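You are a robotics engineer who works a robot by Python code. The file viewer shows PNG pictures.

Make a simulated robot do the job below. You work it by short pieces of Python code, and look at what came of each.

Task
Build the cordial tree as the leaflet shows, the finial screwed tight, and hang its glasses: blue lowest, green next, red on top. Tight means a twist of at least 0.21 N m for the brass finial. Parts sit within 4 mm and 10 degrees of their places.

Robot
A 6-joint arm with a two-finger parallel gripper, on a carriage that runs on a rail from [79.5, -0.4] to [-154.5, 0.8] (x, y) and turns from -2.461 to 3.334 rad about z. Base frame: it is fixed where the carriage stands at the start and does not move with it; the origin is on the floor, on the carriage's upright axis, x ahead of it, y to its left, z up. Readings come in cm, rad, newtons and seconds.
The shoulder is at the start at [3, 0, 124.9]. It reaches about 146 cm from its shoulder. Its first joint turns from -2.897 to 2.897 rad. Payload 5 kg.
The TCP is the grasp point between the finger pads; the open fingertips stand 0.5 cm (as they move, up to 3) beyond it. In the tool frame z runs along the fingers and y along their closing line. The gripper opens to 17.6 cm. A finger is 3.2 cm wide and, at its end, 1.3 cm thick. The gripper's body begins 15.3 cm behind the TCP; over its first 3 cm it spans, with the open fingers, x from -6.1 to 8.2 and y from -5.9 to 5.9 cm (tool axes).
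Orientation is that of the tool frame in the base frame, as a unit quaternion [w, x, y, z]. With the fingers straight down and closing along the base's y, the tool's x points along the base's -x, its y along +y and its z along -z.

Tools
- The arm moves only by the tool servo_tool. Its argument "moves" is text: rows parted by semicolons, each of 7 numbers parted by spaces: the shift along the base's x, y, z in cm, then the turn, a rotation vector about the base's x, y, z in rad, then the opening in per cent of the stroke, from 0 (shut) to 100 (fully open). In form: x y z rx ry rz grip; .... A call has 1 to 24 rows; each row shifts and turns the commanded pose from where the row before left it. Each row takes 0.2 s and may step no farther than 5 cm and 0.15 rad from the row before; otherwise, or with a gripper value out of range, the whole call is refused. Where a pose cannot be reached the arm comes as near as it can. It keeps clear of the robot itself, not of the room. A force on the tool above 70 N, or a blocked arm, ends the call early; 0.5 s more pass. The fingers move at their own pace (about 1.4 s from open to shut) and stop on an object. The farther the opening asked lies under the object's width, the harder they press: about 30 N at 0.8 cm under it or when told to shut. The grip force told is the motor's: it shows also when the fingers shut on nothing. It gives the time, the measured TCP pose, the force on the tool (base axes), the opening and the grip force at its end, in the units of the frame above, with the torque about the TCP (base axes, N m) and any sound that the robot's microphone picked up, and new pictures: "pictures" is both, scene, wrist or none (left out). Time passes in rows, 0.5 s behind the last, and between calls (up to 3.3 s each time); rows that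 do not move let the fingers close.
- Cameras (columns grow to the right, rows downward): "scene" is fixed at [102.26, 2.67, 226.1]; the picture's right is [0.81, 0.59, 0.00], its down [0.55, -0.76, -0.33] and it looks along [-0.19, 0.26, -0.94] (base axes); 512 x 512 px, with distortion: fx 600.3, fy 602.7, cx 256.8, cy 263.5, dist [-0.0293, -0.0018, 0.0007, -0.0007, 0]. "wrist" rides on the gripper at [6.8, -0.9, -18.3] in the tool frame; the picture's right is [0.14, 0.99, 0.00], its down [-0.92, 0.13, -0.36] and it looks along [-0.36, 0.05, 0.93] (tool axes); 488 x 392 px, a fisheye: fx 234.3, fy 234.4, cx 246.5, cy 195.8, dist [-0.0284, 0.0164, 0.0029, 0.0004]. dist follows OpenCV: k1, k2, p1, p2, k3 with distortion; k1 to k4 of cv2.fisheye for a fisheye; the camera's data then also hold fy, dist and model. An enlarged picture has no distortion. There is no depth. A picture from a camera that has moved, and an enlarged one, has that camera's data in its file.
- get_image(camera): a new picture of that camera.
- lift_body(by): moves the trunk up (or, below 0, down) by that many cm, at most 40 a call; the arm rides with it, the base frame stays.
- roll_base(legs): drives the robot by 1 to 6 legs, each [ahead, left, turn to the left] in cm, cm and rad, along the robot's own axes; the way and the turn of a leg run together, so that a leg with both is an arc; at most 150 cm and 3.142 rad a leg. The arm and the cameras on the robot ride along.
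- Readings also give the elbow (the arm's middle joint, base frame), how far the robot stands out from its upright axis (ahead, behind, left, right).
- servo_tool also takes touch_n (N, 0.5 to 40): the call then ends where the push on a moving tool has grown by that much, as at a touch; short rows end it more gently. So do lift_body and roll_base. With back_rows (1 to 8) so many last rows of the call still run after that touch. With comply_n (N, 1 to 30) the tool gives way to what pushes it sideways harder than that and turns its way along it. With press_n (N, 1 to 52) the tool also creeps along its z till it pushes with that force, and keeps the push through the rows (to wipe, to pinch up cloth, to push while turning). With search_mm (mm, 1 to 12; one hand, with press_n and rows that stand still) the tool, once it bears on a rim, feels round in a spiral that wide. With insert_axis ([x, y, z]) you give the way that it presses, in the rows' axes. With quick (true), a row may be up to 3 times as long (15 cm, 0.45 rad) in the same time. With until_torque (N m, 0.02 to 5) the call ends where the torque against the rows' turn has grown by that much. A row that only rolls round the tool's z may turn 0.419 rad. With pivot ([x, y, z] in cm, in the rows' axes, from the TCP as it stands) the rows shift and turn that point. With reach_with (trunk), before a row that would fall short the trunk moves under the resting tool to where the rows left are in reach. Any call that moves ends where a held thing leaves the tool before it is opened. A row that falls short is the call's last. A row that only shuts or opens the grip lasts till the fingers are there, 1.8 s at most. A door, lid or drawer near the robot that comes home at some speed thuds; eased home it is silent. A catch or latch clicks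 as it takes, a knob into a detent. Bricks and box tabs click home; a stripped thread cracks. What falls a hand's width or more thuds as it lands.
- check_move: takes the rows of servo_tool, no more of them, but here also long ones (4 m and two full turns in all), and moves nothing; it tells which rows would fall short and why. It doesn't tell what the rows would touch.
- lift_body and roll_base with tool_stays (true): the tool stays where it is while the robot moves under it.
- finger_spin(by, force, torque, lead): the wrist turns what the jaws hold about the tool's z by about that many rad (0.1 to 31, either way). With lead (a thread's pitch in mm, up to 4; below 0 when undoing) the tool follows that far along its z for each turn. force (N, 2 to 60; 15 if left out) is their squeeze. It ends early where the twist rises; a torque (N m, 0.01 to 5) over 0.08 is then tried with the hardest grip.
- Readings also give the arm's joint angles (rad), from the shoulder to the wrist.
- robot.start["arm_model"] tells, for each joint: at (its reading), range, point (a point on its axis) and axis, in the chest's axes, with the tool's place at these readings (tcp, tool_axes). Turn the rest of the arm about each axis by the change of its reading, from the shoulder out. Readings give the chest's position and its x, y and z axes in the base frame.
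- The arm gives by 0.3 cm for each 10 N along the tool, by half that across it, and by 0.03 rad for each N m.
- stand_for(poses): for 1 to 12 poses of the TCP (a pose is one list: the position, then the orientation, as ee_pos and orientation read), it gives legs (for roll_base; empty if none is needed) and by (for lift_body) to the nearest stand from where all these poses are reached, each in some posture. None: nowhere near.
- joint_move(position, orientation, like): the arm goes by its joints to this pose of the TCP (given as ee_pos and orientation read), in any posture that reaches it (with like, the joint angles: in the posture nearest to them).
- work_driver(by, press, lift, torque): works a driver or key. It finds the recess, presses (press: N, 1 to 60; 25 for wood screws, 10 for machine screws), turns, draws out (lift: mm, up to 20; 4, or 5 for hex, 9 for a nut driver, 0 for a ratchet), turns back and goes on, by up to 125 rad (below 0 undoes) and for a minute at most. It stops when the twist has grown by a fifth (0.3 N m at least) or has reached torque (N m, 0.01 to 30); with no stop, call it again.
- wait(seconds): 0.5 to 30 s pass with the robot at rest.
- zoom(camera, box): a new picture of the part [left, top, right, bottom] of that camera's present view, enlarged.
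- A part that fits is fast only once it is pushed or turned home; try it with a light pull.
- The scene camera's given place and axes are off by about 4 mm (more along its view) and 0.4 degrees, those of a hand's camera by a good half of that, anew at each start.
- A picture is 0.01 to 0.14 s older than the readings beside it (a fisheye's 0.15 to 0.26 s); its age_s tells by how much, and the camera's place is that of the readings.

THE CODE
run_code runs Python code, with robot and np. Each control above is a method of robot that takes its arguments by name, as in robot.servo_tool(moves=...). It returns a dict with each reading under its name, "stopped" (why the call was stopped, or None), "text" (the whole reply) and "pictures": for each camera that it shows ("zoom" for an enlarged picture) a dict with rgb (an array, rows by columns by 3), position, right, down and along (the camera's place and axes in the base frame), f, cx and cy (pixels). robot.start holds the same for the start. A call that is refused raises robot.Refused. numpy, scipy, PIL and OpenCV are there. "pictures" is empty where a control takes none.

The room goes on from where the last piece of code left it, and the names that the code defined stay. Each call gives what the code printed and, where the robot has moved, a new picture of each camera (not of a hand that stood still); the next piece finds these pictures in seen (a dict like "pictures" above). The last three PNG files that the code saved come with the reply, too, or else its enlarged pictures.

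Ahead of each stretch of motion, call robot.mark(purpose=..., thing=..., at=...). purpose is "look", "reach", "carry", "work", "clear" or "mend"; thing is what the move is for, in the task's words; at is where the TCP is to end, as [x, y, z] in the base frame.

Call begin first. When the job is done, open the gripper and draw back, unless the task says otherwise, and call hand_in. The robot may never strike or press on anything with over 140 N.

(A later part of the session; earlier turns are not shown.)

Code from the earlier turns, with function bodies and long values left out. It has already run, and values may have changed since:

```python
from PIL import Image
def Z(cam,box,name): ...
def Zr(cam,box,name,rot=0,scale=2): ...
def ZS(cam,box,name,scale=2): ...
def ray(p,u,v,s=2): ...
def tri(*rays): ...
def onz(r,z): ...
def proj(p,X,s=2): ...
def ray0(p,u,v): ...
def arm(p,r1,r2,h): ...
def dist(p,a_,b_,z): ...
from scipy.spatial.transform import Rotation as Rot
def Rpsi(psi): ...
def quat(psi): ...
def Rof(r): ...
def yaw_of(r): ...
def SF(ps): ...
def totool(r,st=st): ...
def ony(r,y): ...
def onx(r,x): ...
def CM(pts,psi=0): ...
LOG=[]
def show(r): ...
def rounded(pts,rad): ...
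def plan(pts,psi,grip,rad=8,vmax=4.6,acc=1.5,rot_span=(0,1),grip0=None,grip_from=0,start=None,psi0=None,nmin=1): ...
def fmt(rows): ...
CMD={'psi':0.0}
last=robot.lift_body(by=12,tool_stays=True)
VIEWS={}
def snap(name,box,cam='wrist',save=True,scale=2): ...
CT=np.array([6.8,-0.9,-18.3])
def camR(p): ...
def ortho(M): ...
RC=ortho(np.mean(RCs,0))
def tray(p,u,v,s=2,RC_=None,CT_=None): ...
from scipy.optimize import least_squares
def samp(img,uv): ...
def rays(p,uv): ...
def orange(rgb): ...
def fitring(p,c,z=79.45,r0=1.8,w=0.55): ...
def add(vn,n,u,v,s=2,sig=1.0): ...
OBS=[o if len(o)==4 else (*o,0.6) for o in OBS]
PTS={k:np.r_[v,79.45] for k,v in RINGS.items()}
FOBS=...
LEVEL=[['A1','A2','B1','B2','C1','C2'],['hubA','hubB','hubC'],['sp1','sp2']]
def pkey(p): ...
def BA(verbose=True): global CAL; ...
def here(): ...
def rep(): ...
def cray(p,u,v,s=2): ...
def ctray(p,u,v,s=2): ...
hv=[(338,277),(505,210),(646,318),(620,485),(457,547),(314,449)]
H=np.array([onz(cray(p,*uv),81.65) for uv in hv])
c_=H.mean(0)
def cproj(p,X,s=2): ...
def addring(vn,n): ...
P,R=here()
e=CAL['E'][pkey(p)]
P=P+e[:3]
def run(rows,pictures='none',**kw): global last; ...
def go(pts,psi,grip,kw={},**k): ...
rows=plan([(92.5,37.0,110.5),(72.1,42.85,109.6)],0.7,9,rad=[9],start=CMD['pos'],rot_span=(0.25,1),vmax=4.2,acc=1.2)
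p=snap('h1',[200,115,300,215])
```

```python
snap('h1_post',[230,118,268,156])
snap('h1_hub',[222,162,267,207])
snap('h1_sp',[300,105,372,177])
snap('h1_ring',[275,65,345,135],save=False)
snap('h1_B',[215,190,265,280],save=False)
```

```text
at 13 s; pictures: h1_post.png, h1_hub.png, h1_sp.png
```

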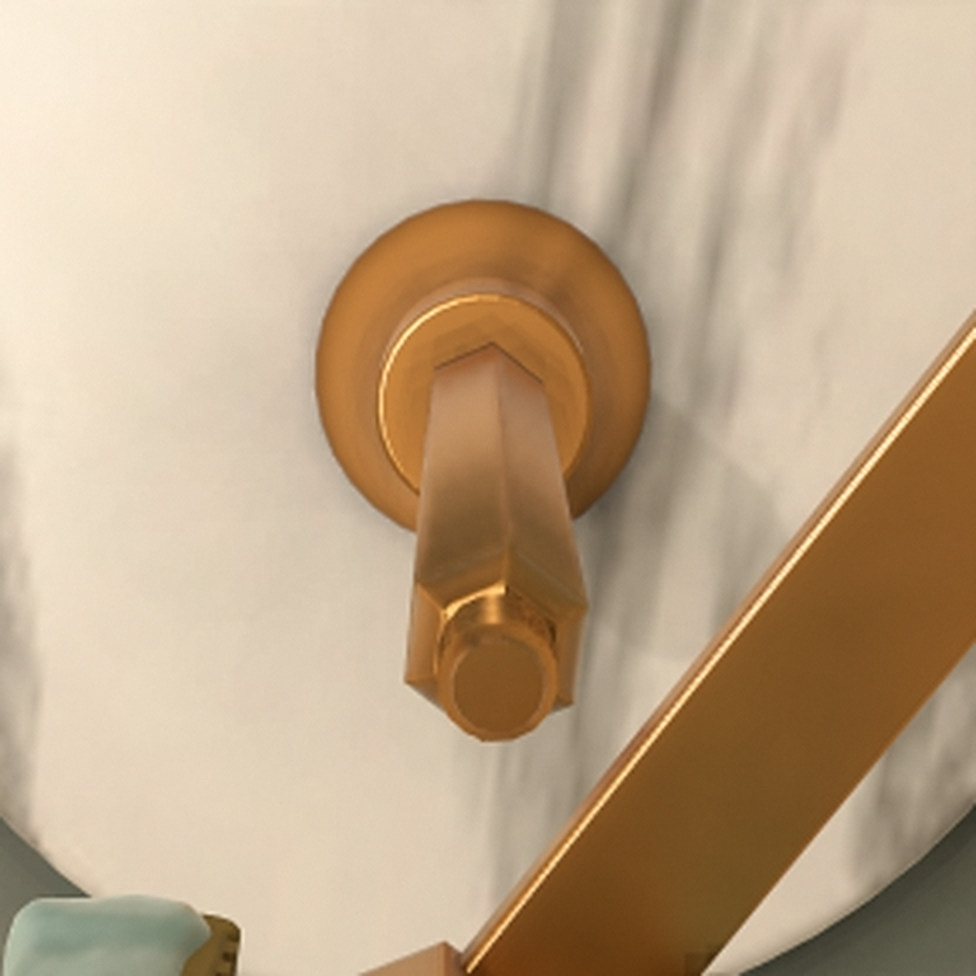

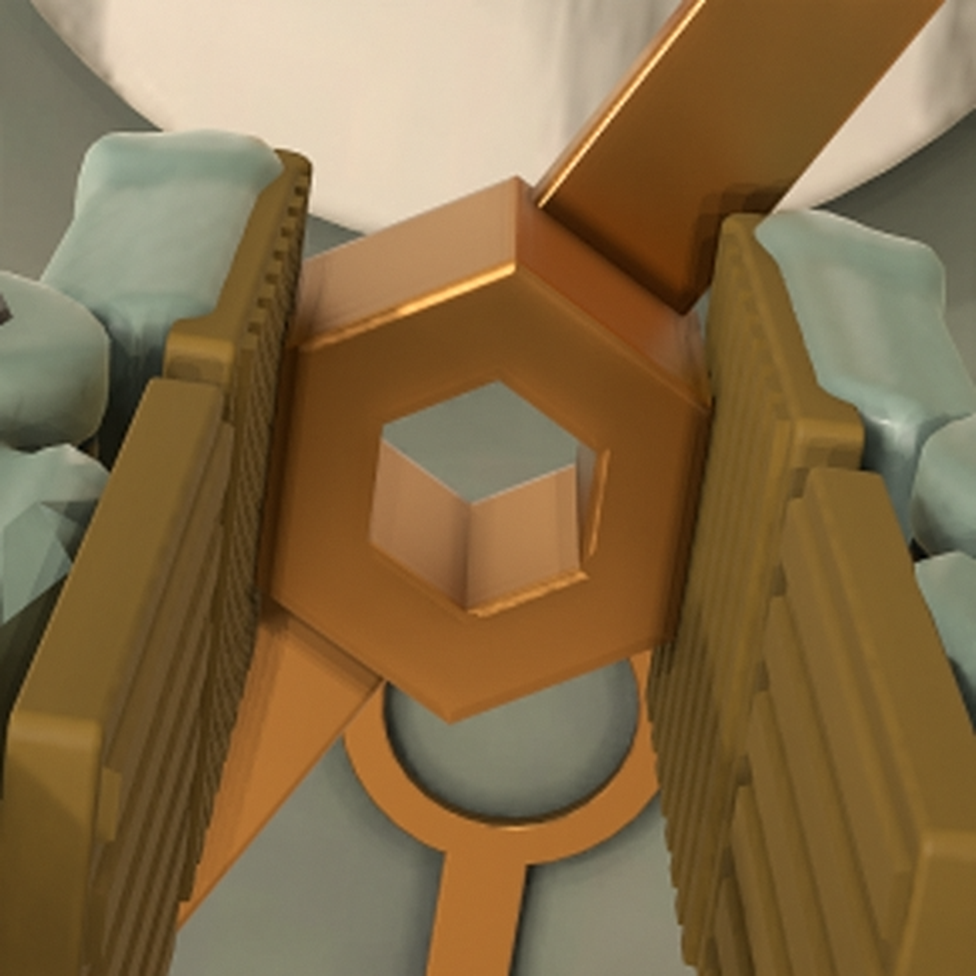

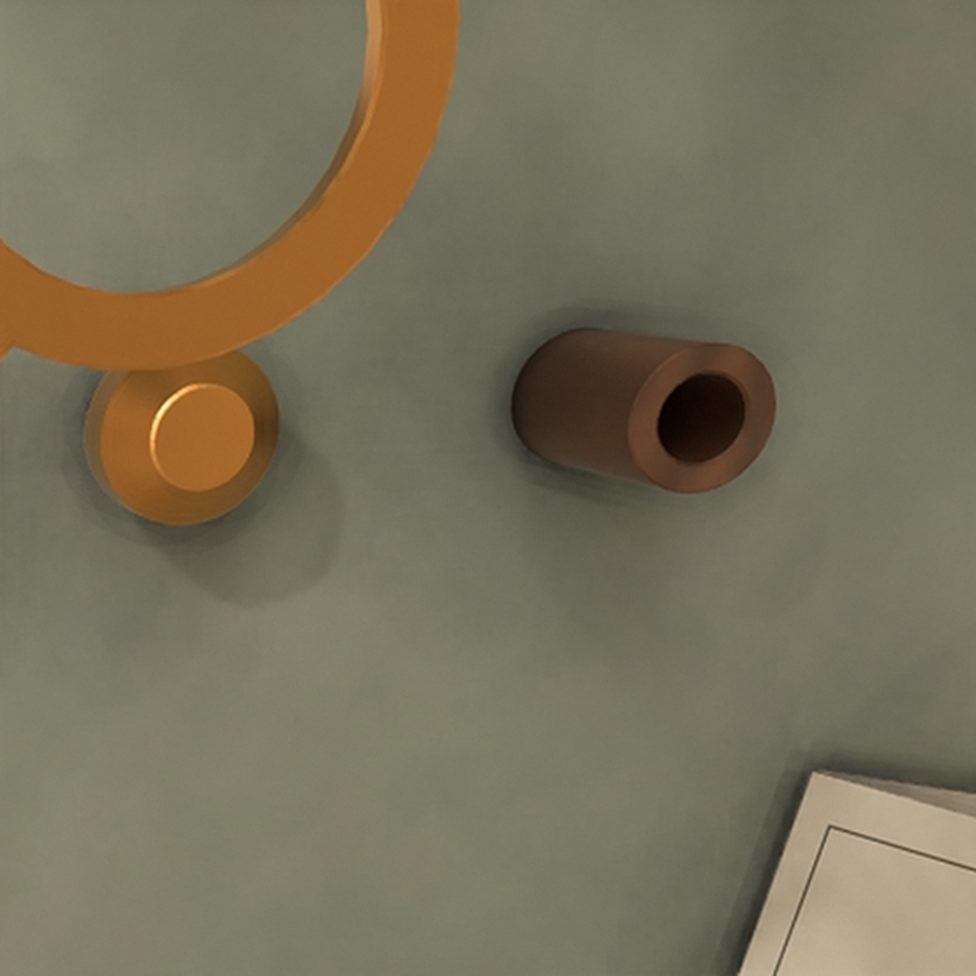

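```python
import inspect
PTS['tip']=np.array([69.1,42.85,104.0])
add('h1_post','tip',498,685,sig=1.0);add('zp','tip',462,289,sig=2);add('h1_post','collar',484,400,sig=1.5)
add('h1_sp','fin',202,437);add('h1_sp','sp1',702,418)
addring('h1_B','B2')
VERT=[('tip','collar')]
FOBS+=[('h1_hub',(312,160),1,-1,2.55,'c'),('h1_hub',(724,218),1,1,2.55,'c')]
def BA(verbose=True):
    global CAL
    names=sorted({o[1] for o in OBS});keys=sorted({pkey(VIEWS[o[0]]) for o in OBS if VIEWS[o[0]]['cam']=='wrist'})
    dk=sorted({f[5] for f in FOBS})
    x0=np.r_[np.zeros(12),np.zeros(6*len(keys)),np.concatenate([np.array(PTS[n],float) for n in names]),1.55,0,np.full(len(dk),2.0)]
    RR={vn:ortho(camR(VIEWS[vn])) for vn in {o[0] for o in OBS}}
    def un(x):
        i=12+6*len(keys)
        return x[:6],x[6:12],{k:x[12+6*j:18+6*j] for j,k in enumerate(keys)},{n:x[i+3*j:i+3*j+3] for j,n in enumerate(names)},x[i+3*len(names):]
    def res(x):
        s,w,E,P,F=un(x);out=[s[:3]/[0.4,0.4,0.7],s[3:]/0.007,w[:3]/0.22,w[3:]/0.004]
        Rs=Rot.from_rotvec(s[3:]).as_matrix();Rw=Rot.from_rotvec(w[3:]).as_matrix();RE={k:Rot.from_rotvec(e[3:]).as_matrix() for k,e in E.items()}
        for e in E.values(): out+=[e[:3]/0.06,e[3:]/0.0018]
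        for vn,n,uv,sig in OBS:
            p=VIEWS[vn];R=RR[vn];wr=p['cam']=='wrist';c=w if wr else s
            o=p['position']+R@c[:3];R=R@(Rw if wr else Rs)
            if wr: k=pkey(p);o=o+E[k][:3];R=RE[k]@R
            X=R.T@(P[n]-o);out.append((np.array([X[0]/X[2]*p['f']+p['cx'],X[1]/X[2]*p['f']+p['cy']])-uv)/sig)
        o=CT+RC@w[:3];R=RC@Rw
        for vn,uv,sx,sy,gap,k in FOBS:
            p=VIEWS[vn];X=R.T@(np.array([sx*F[0],sy*(gap/2+F[1]),F[2+dk.index(k)]])-o)
            out.append((np.array([X[0]/X[2]*p['f']+p['cx'],X[1]/X[2]*p['f']+p['cy']])-((np.array(uv)+0.5)/2-0.5))/(p['f']*0.0015))
        out.append([F[1]/0.05,(F[0]-1.57)/0.04])
        for L in LEVEL:
            z=np.array([P[n][2] for n in L if n in P]);out.append((z-z.mean())/0.02)
        for a_,b_ in VERT: out.append((P[a_]-P[b_])[:2]/0.01)
        return np.concatenate(out)
    o=least_squares(res,x0,loss='soft_l1',f_scale=2)
    s,w,E,P,F=un(o.x);PTS.update(P)
    cov=np.linalg.inv(o.jac.T@o.jac);sd=np.sqrt(np.diag(cov))
    CAL=dict(s=s,w=w,E=E,CT=CT+RC@w[:3],RC=RC@Rot.from_rotvec(w[3:]).as_matrix())
    if verbose:
        print('cost',o.cost,'n',len(o.fun)-len(x0));print('scene',s.round(4));print('wrist',w.round(4),sd[6:12].round(4),'CT',CAL['CT'].round(3));print('fingers',dk,F.round(2))
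        for k in keys: print(np.array(k),E[k].round(4))
        sP=un(sd)[3]
        for n in names: print(n,P[n].round(2),sP[n].round(2))
BA()
def truepose(p):
    R=ortho(camR(p))@RC.T;P=p['position']-R@CT
    if pkey(p) in CAL['E']:
        e=CAL['E'][pkey(p)];R=Rot.from_rotvec(e[3:]).as_matrix()@R;P=p['position']+e[:3]-R@CT
    return P,R
p=VIEWS['h1_post'];P,R=truepose(p);print('TCP',P.round(3),np.degrees(np.arctan2(-R[0,1],R[1,1])))
print('tip in tool',R.T@(PTS['tip']-P))
for zz in (102.1,):
    V=np.array([onz(cray(p,*uv),zz) for uv in [(417,584),(406,682),(587,607),(574,704)]]);print(V.round(3),V.mean(0))
    print([np.degrees(np.arctan2(*(V[i]-V[j])[1::-1])).round(1) for i,j in [(1,0),(3,2),(2,0),(3,1),(3,0),(2,1)]],np.linalg.norm(V[2]-V[0]))
V=np.array([onz(cray(p,*uv),86.7) for uv in [(434,369),(492,343),(544,381)]]);print([np.degrees(np.arctan2(*(V[i]-V[j])[1::-1])).round(1) for i,j in [(1,0),(2,1),(2,0)]])
q=VIEWS['h1_hub']
for nm,vs in [('outer',[(299,347),(515,265),(709,408),(671,641),(451,722),(272,596)]),('hole',[(384,425),(499,380),(600,452),(583,572),(468,612),(370,541)])]:
    H=np.array([onz(ctray(q,*uv),1.78) for uv in vs]);print(nm,H.mean(0).round(3),[np.linalg.norm(H[i]-H[i+3]).round(3) for i in range(3)],[np.degrees(np.arctan2(*(H[i]-H[i+3])[1::-1])).round(1) for i in range(3)])
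print('bottom hole corners',[onz(ctray(q,*uv),3.78).round(3) for uv in [(472,503),(576,463)]],'outer bottom',onz(ctray(q,518,177),3.78).round(3))
# ring in the tool frame, before and after the lift
def toolview(p):
    t=dict(p);t['position']=CAL['CT'];t['right'],t['down'],t['along']=CAL['RC'].T;return t
for vn in ('a3_r1','h1_ring'):
    print(vn,fitring(toolview(VIEWS[vn]),(8.6,5.0),z=3.55))
```

```text
h1_B B2 (array([104.021,  44.258,  79.876]), np.float64(1.726), np.float64(0.011))
cost 18.21471585948808 n 87
scene [ 0.1662 -0.3044  0.0827 -0.0027 -0.0014 -0.0039]
wrist [ 2.277e-01 -5.810e-02  2.200e-03 -6.200e-03 -1.300e-03 -1.000e-04] [0.033  0.0863 0.1973 0.0018 0.0014 0.0012] CT [  6.884  -0.682 -18.276]
fingers ['c', 'm', 'o'] [ 1.57 -0.02  2.84  2.89  0.52]
[ 60.78 -11.96 129.53] [ 0.0095 -0.0113 -0.0132 -0.0004 -0.0005  0.0003]
[ 65.24  41.65 127.87] [-0.0282  0.0273  0.0127 -0.     -0.0014  0.001 ]
[ 82.11 -12.16 129.6 ] [ 0.0088  0.0223 -0.003   0.0008 -0.0001 -0.0007]
[ 86.94  33.   108.43] [ 0.0282 -0.015   0.0146 -0.0004  0.0013 -0.0047]
[ 87.58  32.63 101.8 ] [-0.0178 -0.0305 -0.0126 -0.0006 -0.0006  0.0015]
A1 [82.55 36.62 79.91] [0.05 0.05 0.23]
A2 [102.58  37.26  79.91] [0.07 0.07 0.23]
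B1 [84.44 44.57 79.91] [0.06 0.06 0.23]
B2 [104.49  44.52  79.91] [0.08 0.07 0.23]
C1 [86.54 53.3  79.91] [0.06 0.07 0.23]
C2 [103.08  64.66  79.91] [0.09 0.1  0.23]
blue1 [48.08 35.95 86.52] [0.12 0.14 0.27]
collar [69.19 42.78 86.73] [0.05 0.05 0.23]
fin [67.07 55.73 83.64] [0.07 0.08 0.24]
hubA [92.55 36.97 81.67] [0.06 0.05 0.24]
hubB [94.43 44.56 81.67] [0.08 0.08 0.24]
hubC [94.81 59.01 81.67] [0.08 0.1  0.24]
sp1 [65.44 63.84 84.56] [0.07 0.09 0.24]
sp2 [110.57  62.07  84.56] [0.12 0.13 0.24]
tip [ 69.19  42.77 104.15] [0.05 0.05 0.24]
TCP [ 71.947  42.648 109.562] 0.7030728739172346
tip in tool [2.73937942 0.16341602 5.41698172]
[[ 68.941  42.181 102.1  ]
 [ 69.624  42.204 102.1  ]
 [ 68.919  43.377 102.1  ]
 [ 69.598  43.398 102.1  ]] [ 69.27067382  42.789995   102.1       ]
[np.float64(2.0), np.float64(1.7), np.float64(91.1), np.float64(91.2), np.float64(61.6), np.float64(121.0)] 1.1967158693376907
[np.float64(122.0), np.float64(63.6), np.float64(92.7)]
outer [-0.022  0.028  1.78 ] [np.float64(2.815), np.float64(2.837), np.float64(2.801)] [np.float64(-58.0), np.float64(-0.2), np.float64(57.6)]
hole [-0.013  0.014  1.78 ] [np.float64(1.467), np.float64(1.439), np.float64(1.449)] [np.float64(-59.9), np.float64(-0.5), np.float64(59.8)]
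bottom hole corners [array([-0.747,  0.012,  3.78 ]), array([-0.388,  0.633,  3.78 ])] outer bottom [1.407 0.01  3.78 ]
a3_r1 (array([8.63292583, 4.9737573 , 3.55      ]), np.float64(1.7840715756733139), np.float64(0.006022458285620782))
h1_ring (array([8.62737021, 4.97175712, 3.55      ]), np.float64(1.7895240041650775), np.float64(0.005446059071718151))
at 13 s; pictures: none, as the robot has not moved
```

```python
last=robot.wait(seconds=0.5);show(last)
rep()
p=snap('h2_post',[230,118,268,156])
```

```text
t 14.0 pos [71.87, 42.7, 109.38] yaw 0.69 q [-0.001, -0.006, 1.0, 0.0] F [0.0, 0.7, -1.9] T [-0.02, 0.0, -0.01] gap 2.47 gf 25.5 stop None
   mean force [-0.08, -0.05, -1.5]
cam-tcp [ 71.966  42.609 109.541] yaw 0.63 tilt [0.0008 0.0029] read [71.87, 42.7, 109.38]
at 14 s; pictures: scene, wrist, h2_post.png
```

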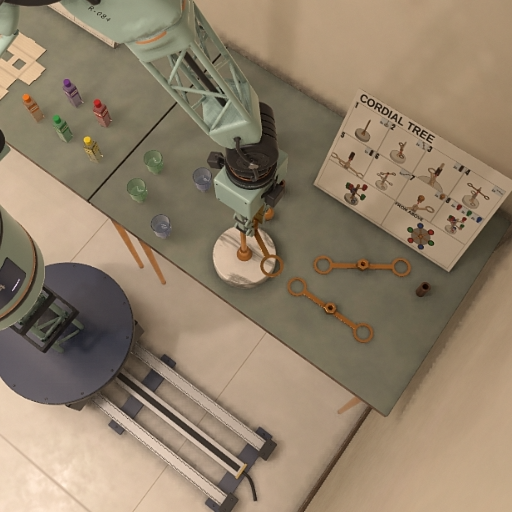

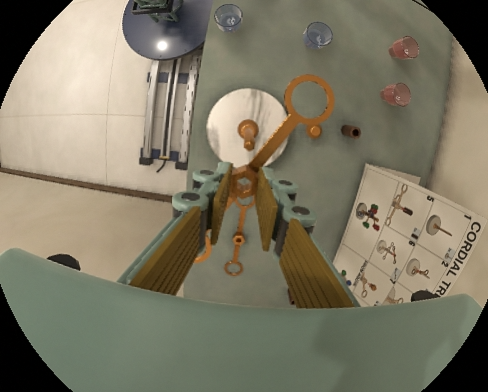

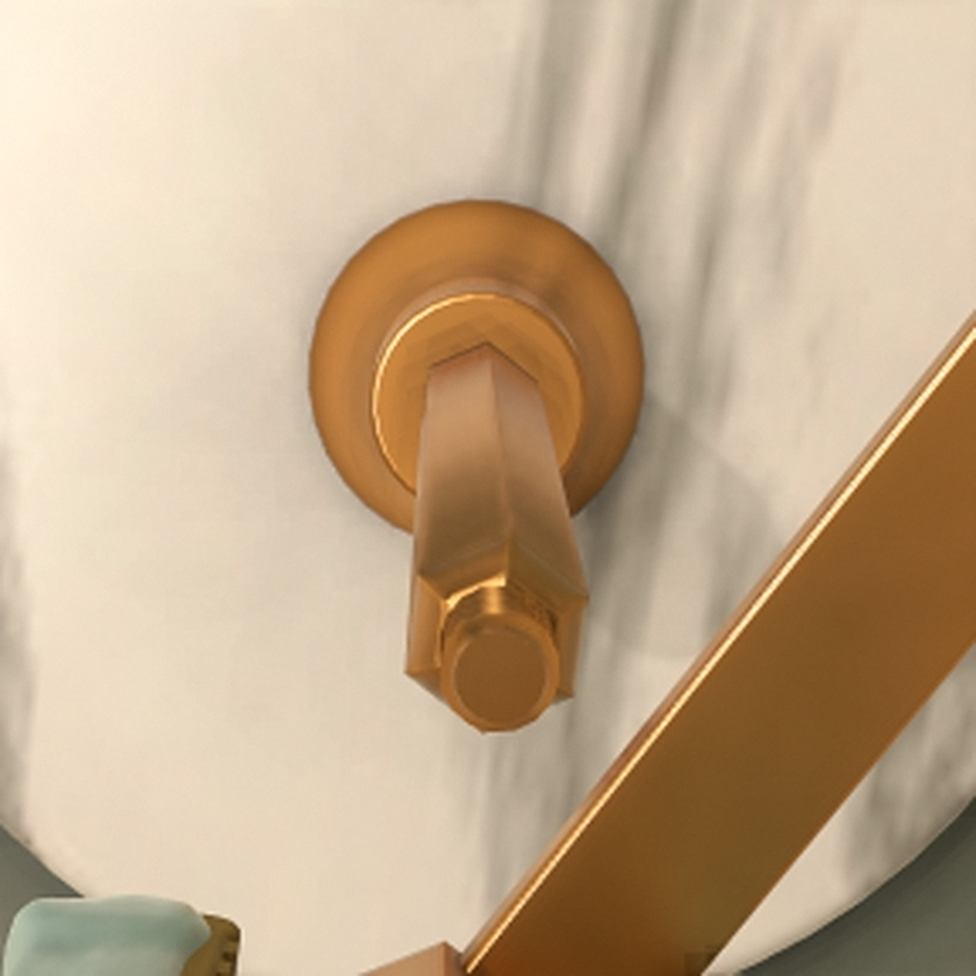

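```python
CMD['pos']=np.array([72.0,42.68,109.52])
robot.mark(purpose='carry',thing='lowest arm',at=[69.19,42.77,106.7])
r=go([(69.2,42.78,109.2),(69.2,42.78,106.7)],1.3,9,rad=[1.0],vmax=0.5,acc=0.25,kw=dict(touch_n=4))
rep()
p=snap('i1',[222,162,267,207])
p=snap('i1_post',[220,105,280,165])
```

```text
t 16.7 pos [69.39, 42.86, 107.78] yaw 1.15 q [0.0, -0.01, 1.0, 0.0] F [0.0, -0.1, -1.7] T [-0.05, 0.05, -0.01] gap 2.47 gf 25.6 stop stopped in row 11: the force on the tool changed by as much as was asked; the commanded pose now lies on the row's line, as far along as the tool got
   joints allow a turn about the tool's z of [2.269, -3.665]
   stopped in row 11 the force on the tool changed by as much as was asked; the commanded pose now lies on the row's line, as far along as the tool got
clock: 16.7
ee_pos: [69.39, 42.86, 107.78]
orientation: [0.0, -0.01, 1.0, 0.0]
force: [0.0, -0.1, -1.7]
ft_torque: [-0.05, 0.05, -0.01]
finger_gap: 2.47
finger_force: 25.6
joint angles: [-0.761, 0.674, 0.0, 2.169, 0.0, 0.298, 0.742]
elbow: [56.38, 30.2, 184.76]
joints allow a turn about the tool's z of: [2.269, -3.665]
trunk travel left (down, up): [-33.4, 1.6]
robot x, y, heading: [21.27, -0.04, -0.002]
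stands out: [81.3, 198.8, 49.9, 24.7]
chest position: [21.26, 0.02, 136.67]
chest axes: [[1.0, -0.0002, -0.0001], [0.0002, 1.0, -0.0001], [0.0001, 0.0001, 1.0]]
stopped in row 11: the force on the tool changed by as much as was asked; the commanded pose now lies on the row's line, as far along as the tool got
cam-tcp [ 69.321  42.969 107.732] yaw 1.11 tilt [0.0004 0.0027] read [69.39, 42.86, 107.78]
at 17 s; pictures: scene, wrist, i1.png, i1_post.png
```

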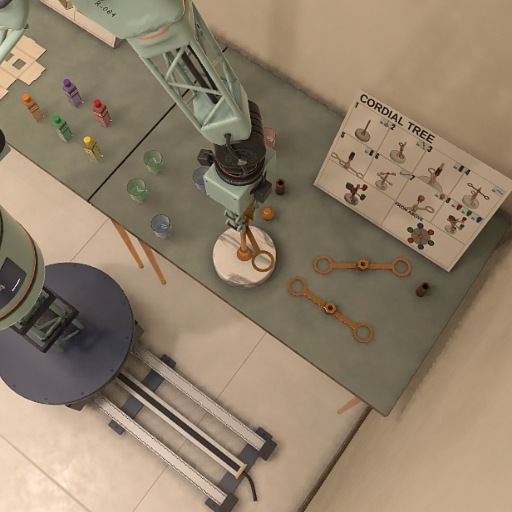

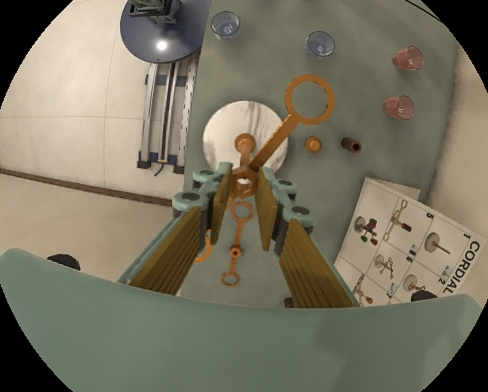

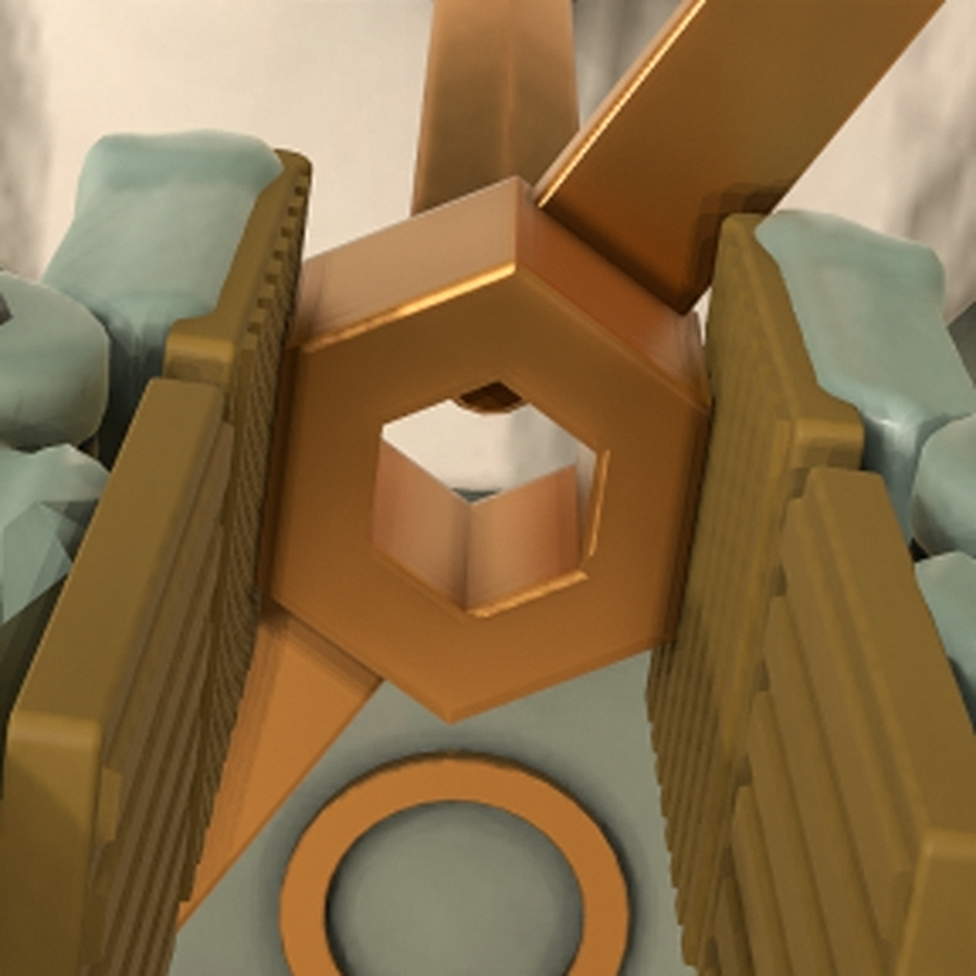

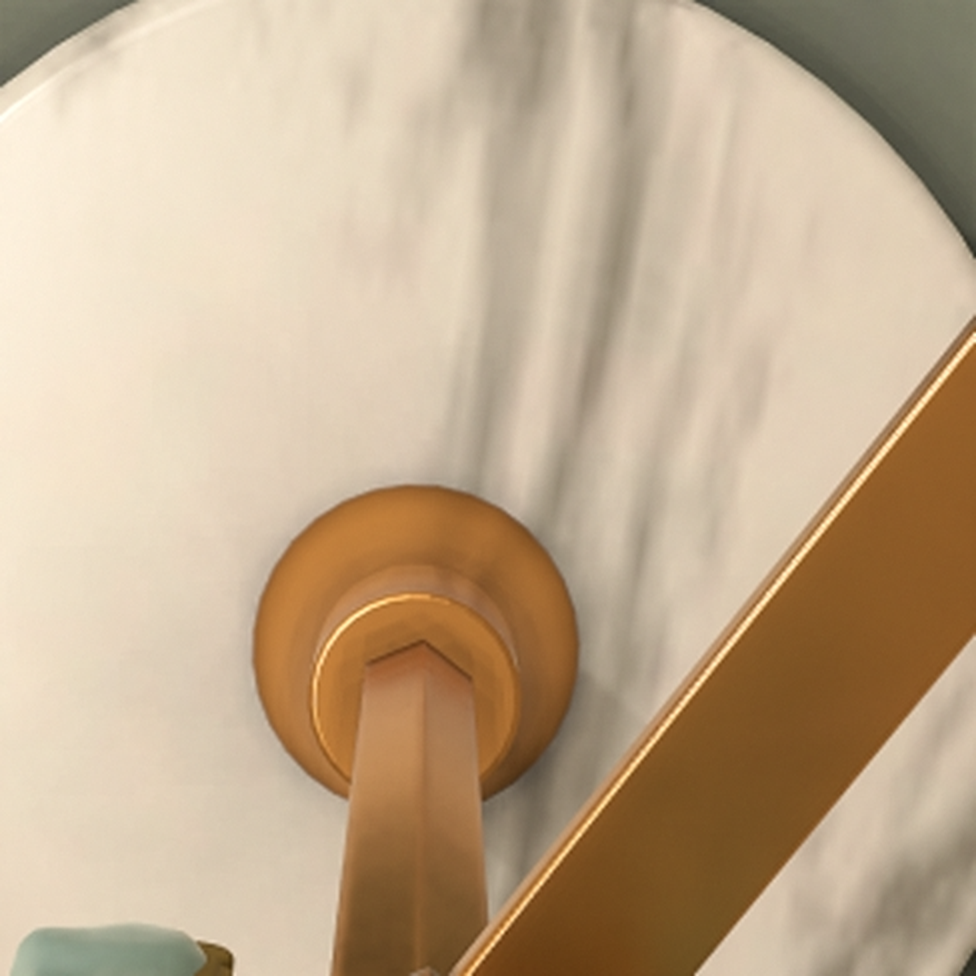

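```python
q=VIEWS['i1']
for z in (3.6,3.8,4.0): print(z,onz(ctray(q,489,413),z).round(3))
add('i1_post','collar',416,699,sig=1.5)
snap('i1_sp',[300,115,372,187],save=False);snap('i1_B',[205,190,265,295],save=False)
addring('i1_B','B1');addring('i1_B','B2')
q=snap('i1_z',[237,172,253,188])
Image.fromarray(VIEWS['i1_sp']['rgb']).resize((976,976),Image.LANCZOS).save('i1_sp.png')
print(onz(cray(VIEWS['i1_post'],416,699),86.73))
P,R=truepose(q);print(P,R.T@(PTS['tip']-P))
```

```text
3.6 [-0.076  0.032  3.6  ]
3.8 [-0.14   0.039  3.8  ]
4.0 [-0.204  0.046  4.   ]
i1_B B1 (array([84.105, 44.391, 79.913]), np.float64(1.751), np.float64(0.006))
i1_B B2 (array([103.922,  44.264,  79.914]), np.float64(1.714), np.float64(0.014))
[69.08702591 42.93745386 86.73      ]
[ 69.32129518  42.96900513 107.73197244] [ 0.12483647 -0.19420551  3.57888796]
at 17 s; pictures: i1_z.png, i1_sp.png
```

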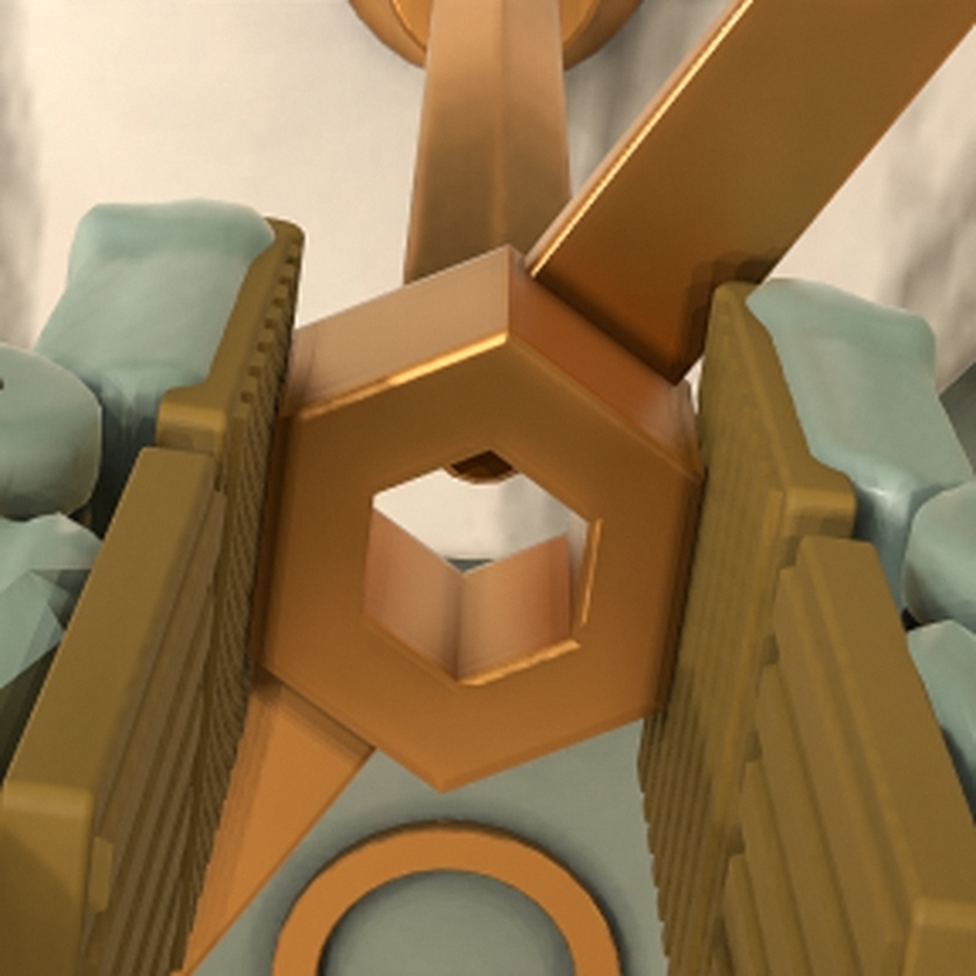

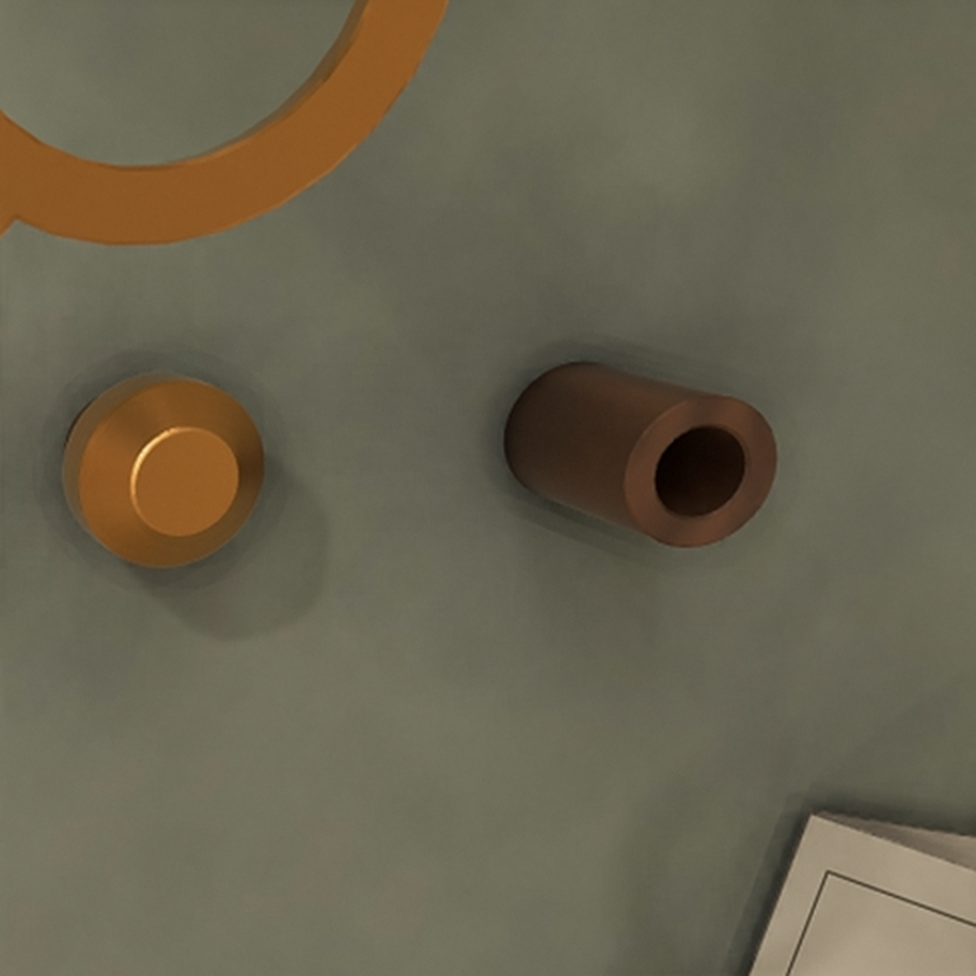

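```python
add('i1_sp','fin',185,481);add('i1_sp','sp1',700,471)
BA(False);P,R=truepose(q);print(P,R.T@(PTS['tip']-P),PTS['tip'],CAL['CT'])
robot.mark(purpose='carry',thing='lowest arm',at=[69.1,42.85,106.7])
CMD['pos']=np.array([69.2,42.78,107.75]);CMD['psi']=1.3
r=run([[-0.15,0,0.02,0,0,0,9],[-0.13,0,-0.02,0,0,0,9],[0,0,-0.2,0,0,0,9],[0,0,-0.3,0,0,0,9],[0,0,-0.3,0,0,0,9],[0,0,-0.2,0,0,0,9]],touch_n=4)
rep()
p=snap('i2',[222,162,267,207])
```

```text
[ 69.35640998  42.92739813 107.75361594] [ 0.17042046 -0.10601323  3.66247967] [ 69.18217938  42.81641163 104.09146288] [  6.89520407  -0.67295314 -18.27388594]
t 18.3 pos [68.86, 42.88, 106.56] yaw 1.15 q [0.0, -0.01, 1.0, 0.0] F [-0.4, 0.5, -1.6] T [0.0, -0.03, -0.01] gap 2.47 gf 25.2 stop None
   joints allow a turn about the tool's z of [2.269, -3.665]
cam-tcp [ 68.936  43.095 106.798] yaw 1.21 tilt [0.0006 0.0019] read [68.86, 42.88, 106.56]
at 18 s; pictures: scene, wrist, i2.png
```

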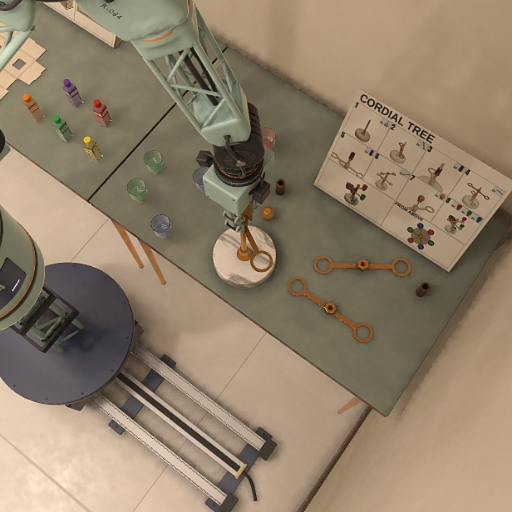

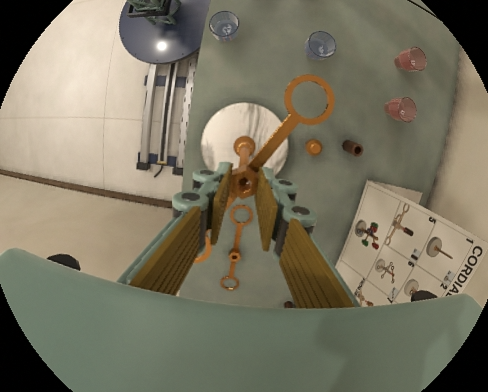

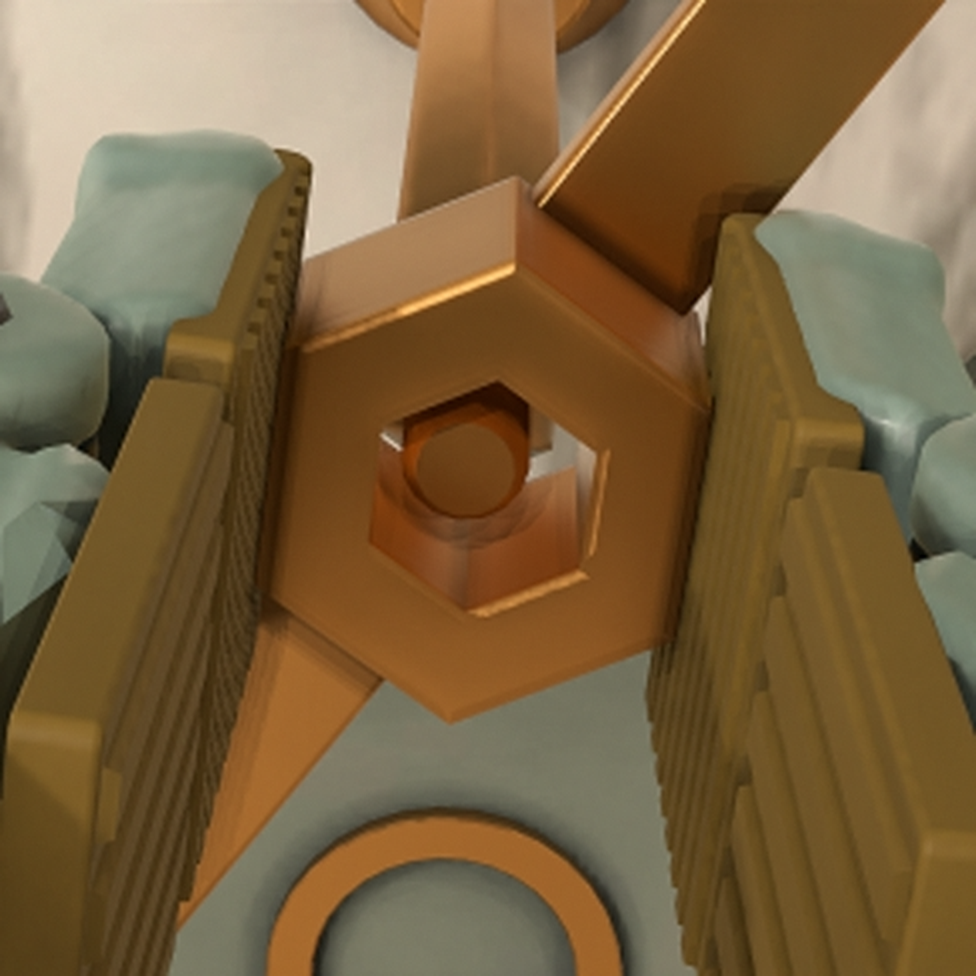

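```python
q=VIEWS['i2']
for z in (2.5,2.65,2.8): print(z,onz(ctray(q,465,468),z).round(3),np.linalg.norm(onz(ctray(q,404,456),z+0.07)-onz(ctray(q,529,466),z+0.07)))
q0=VIEWS['h1_post'];print(np.linalg.norm(onz(ctray(q0,438,675),5.49)-onz(ctray(q0,558,688),5.49)))
```

```text
2.5 [-0.091 -0.099  2.5  ] 0.7557712605426746
2.65 [-0.142 -0.095  2.65 ] 0.7612100587303189
2.8 [-0.192 -0.091  2.8  ] 0.7666488569179635
0.7839759101220649
at 18 s; pictures: none, as the robot has not moved
```

```python
robot.mark(purpose='carry',thing='lowest arm',at=[69.1,42.85,104.0])
r=run([[0.08,-0.085,-0.1,0,0,0,9],[0,0,-0.2,0,0,0,9]]+[[0,0,-0.4,0,0,0,9]]*6,touch_n=6)
rep()
p=snap('i3',[215,155,275,215])
```

```text
t 20.4 pos [69.04, 42.88, 104.91] yaw 1.15 q [0.0, -0.01, 1.0, 0.0] F [1.1, -0.6, -2.4] T [0.02, 0.06, -0.01] gap 2.47 gf 25.1 stop stopped in row 8: the force on the tool changed by as much as was asked; the commanded pose now lies on the row's line, as far along as the tool got
   joints allow a turn about the tool's z of [2.269, -3.665]
   stopped in row 8 the force on the tool changed by as much as was asked; the commanded pose now lies on the row's line, as far along as the tool got
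clock: 20.4
ee_pos: [69.04, 42.88, 104.91]
orientation: [0.0, -0.01, 1.0, 0.0]
force: [1.1, -0.6, -2.4]
ft_torque: [0.02, 0.06, -0.01]
finger_gap: 2.47
finger_force: 25.1
joint angles: [-0.764, 0.717, 0.0, 2.176, -0.002, 0.246, 0.745]
elbow: [57.54, 31.83, 182.34]
joints allow a turn about the tool's z of: [2.269, -3.665]
trunk travel left (down, up): [-33.4, 1.6]
robot x, y, heading: [21.27, -0.04, -0.002]
stands out: [81.3, 198.8, 49.8, 24.7]
chest position: [21.28, 0.05, 136.67]
chest axes: [[1.0, -0.0001, -0.0002], [0.0001, 1.0, -0.0003], [0.0002, 0.0003, 1.0]]
stopped in row 8: the force on the tool changed by as much as was asked; the commanded pose now lies on the row's line, as far along as the tool got
cam-tcp [ 69.121  42.925 104.84 ] yaw 1.12 tilt [0.0006 0.0016] read [69.04, 42.88, 104.91]
at 20 s; pictures: scene, wrist, i3.png
```

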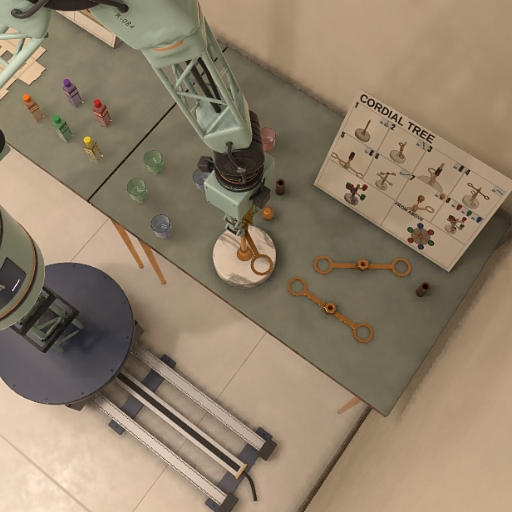

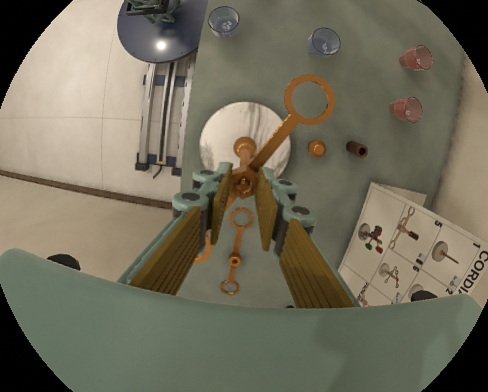

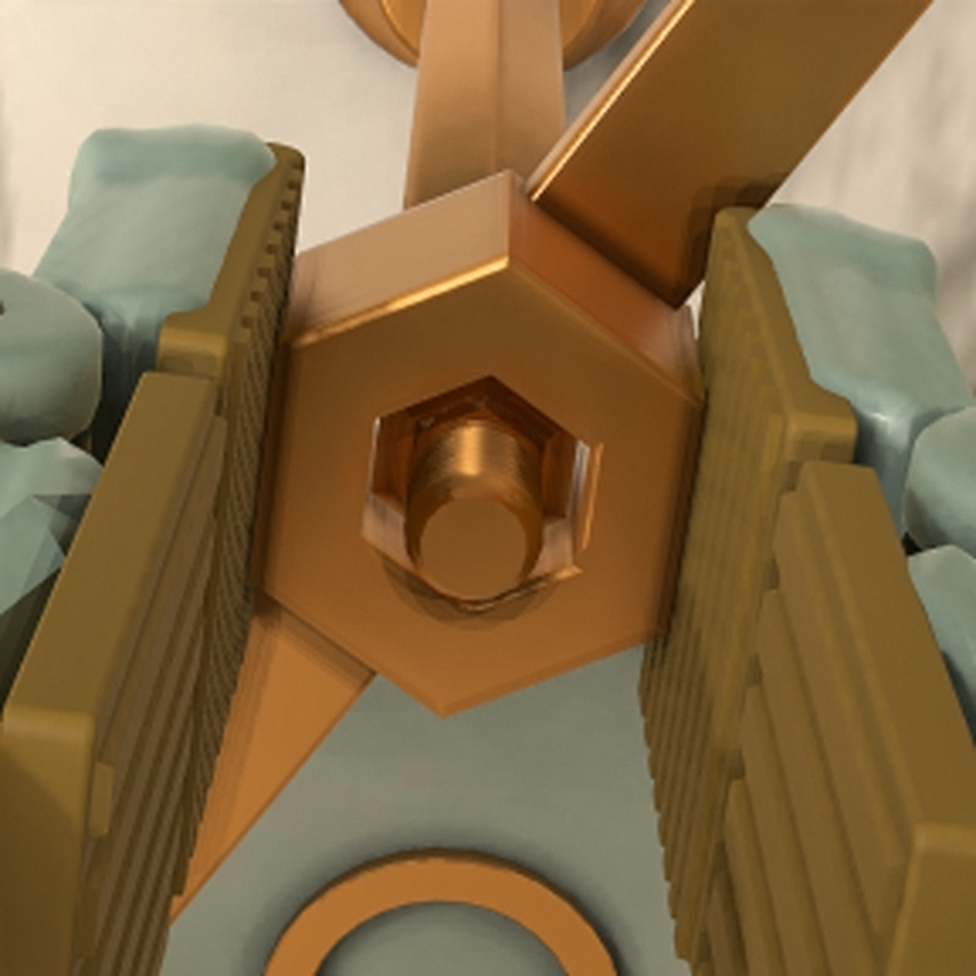

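```python
robot.mark(purpose='carry',thing='lowest arm',at=[69.15,42.83,90.5])
r=run([[0.03,-0.02,-0.3,0,0,0,9]]+[[0,0,-0.75,0,0,0,9]]*18+[[0,0,-0.3,0,0,0,9]]*4,touch_n=12,comply_n=2)
rep()
p=snap('i4',[190,110,330,250])
```

```text
t 27.4 pos [69.08, 42.83, 90.4] yaw 1.15 q [0.003, -0.01, 1.0, 0.003] F [0.0, -0.9, 1.4] T [0.05, -0.11, 0.02] gap 2.47 gf 25.7 stop stopped in row 23: the force on the tool changed by as much as was asked; the commanded pose now lies on the row's line, as far along as the tool got
   joints allow a turn about the tool's z of [2.793, -4.189]
   stopped in row 23 the force on the tool changed by as much as was asked; the commanded pose now lies on the row's line, as far along as the tool got
clock: 27.4
ee_pos: [69.08, 42.83, 90.4]
orientation: [0.003, -0.01, 1.0, 0.003]
force: [0.0, -0.9, 1.4]
ft_torque: [0.05, -0.11, 0.02]
finger_gap: 2.47
finger_force: 25.7
joint angles: [-0.764, 0.953, 0.0, 2.152, -0.005, 0.03, 0.75]
elbow: [64.49, 38.21, 170.78]
joints allow a turn about the tool's z of: [2.793, -4.189]
trunk travel left (down, up): [-33.4, 1.6]
robot x, y, heading: [21.27, -0.04, -0.002]
stands out: [81.3, 198.8, 49.9, 24.7]
chest position: [21.24, 0.01, 136.67]
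chest axes: [[1.0, -0.0002, 0.0001], [0.0002, 1.0, 0.0], [-0.0001, 0.0, 1.0]]
stopped in row 23: the force on the tool changed by as much as was asked; the commanded pose now lies on the row's line, as far along as the tool got
cam-tcp [69.166 42.828 90.476] yaw 1.12 tilt [ 0.0052 -0.003 ] read [69.08, 42.83, 90.4]
at 27 s; pictures: scene, wrist, i4.png
```

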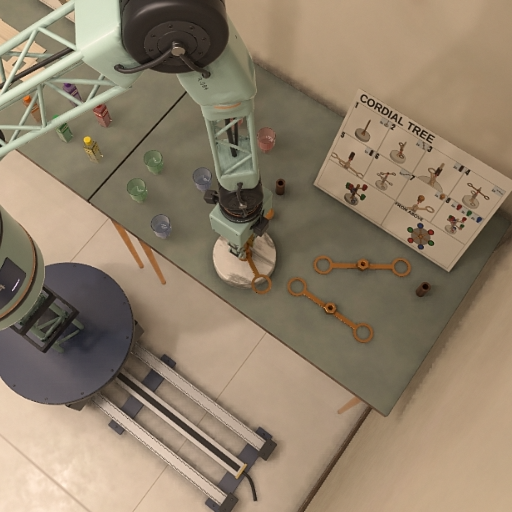

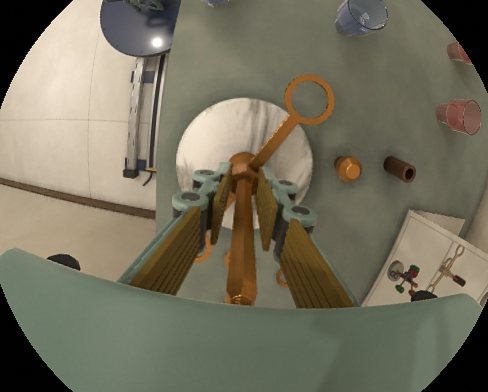

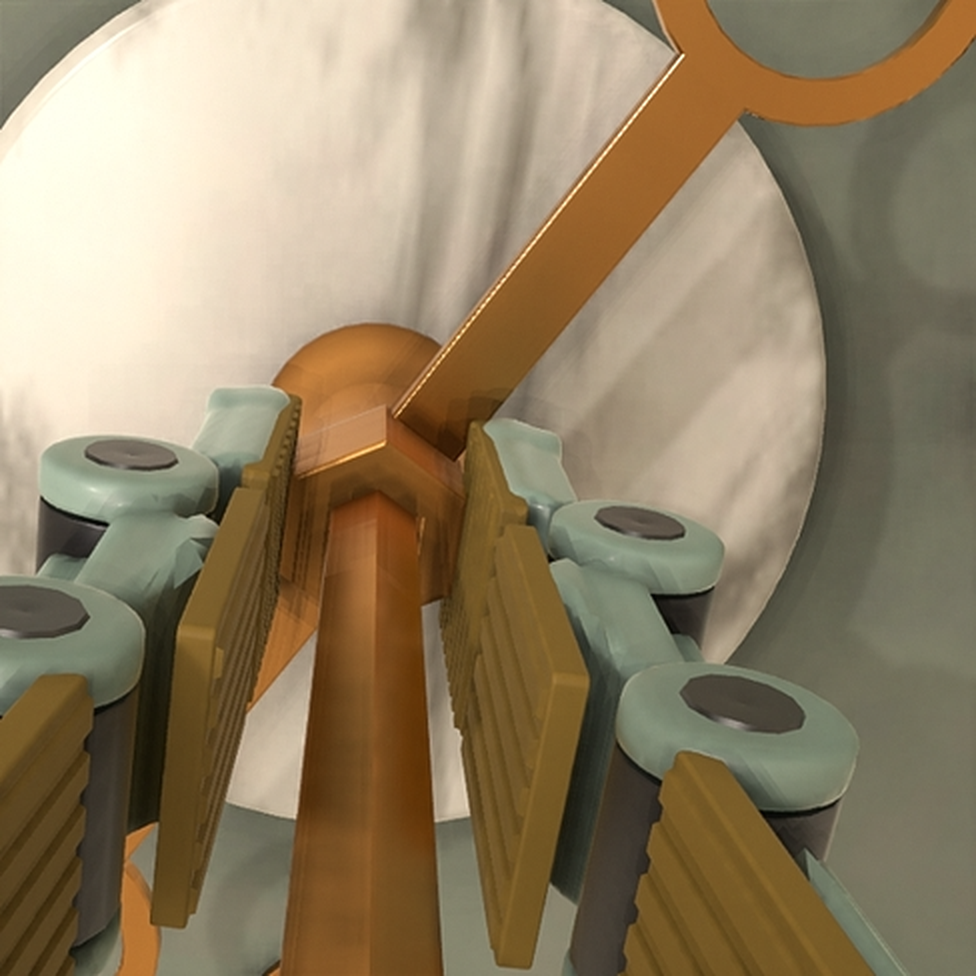

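```python
snap('i4_sp',[325,130,425,210],save=False)
robot.mark(purpose='clear',thing='lowest arm',at=[69.12,42.83,109])
CMD['pos']=np.array([69.12,42.83,90.44]);CMD['psi']=1.15
rows=[[0,0,0,0,0,0,26]]
r=run(rows)
robot.mark(purpose='reach',thing='first spacer',at=[65.44,63.84,90])
rows=plan([(69.12,42.83,112),(65.44,63.84,108),(65.44,63.84,90)],1.15,26,rad=[3.5,10],start=CMD['pos'],vmax=4.2,acc=1.3)
for i in (6,7,8): rows[i][3]=-0.0017;rows[i][4]=0.0017
Q=CMD['pos']+np.cumsum(np.array(rows)[:,:3],0);print(Q.round(1))
print(len(rows),robot.check_move(moves=fmt(rows))['text'])
```

```text
t 28.2 pos [69.08, 42.83, 90.4] yaw 1.15 q [0.003, -0.01, 1.0, 0.003] F [0.3, 0.4, -0.3] T [0.0, -0.01, 0.01] gap 4.55 gf 0.1 stop None
   mean force [0.06, -0.23, 0.27]
   joints allow a turn about the tool's z of [2.793, -4.189]
[[ 69.1  42.8  91.3]
 [ 69.1  42.8  93.4]
 [ 69.1  42.8  96.8]
 [ 69.1  42.8 100.8]
 [ 69.1  42.8 104.9]
 [ 69.1  42.8 108.9]
 [ 68.7  45.3 111.5]
 [ 68.   49.2 110.8]
 [ 67.3  53.1 110. ]
 [ 66.7  56.9 109.1]
 [ 66.1  60.3 107.1]
 [ 65.6  62.7 103.9]
 [ 65.5  63.7 100. ]
 [ 65.4  63.8  96. ]
 [ 65.4  63.8  92.7]
 [ 65.4  63.8  90.7]
 [ 65.4  63.8  90. ]]
17 every row is in reach
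at 28 s; pictures: scene, wrist, 155_zoom.png
```

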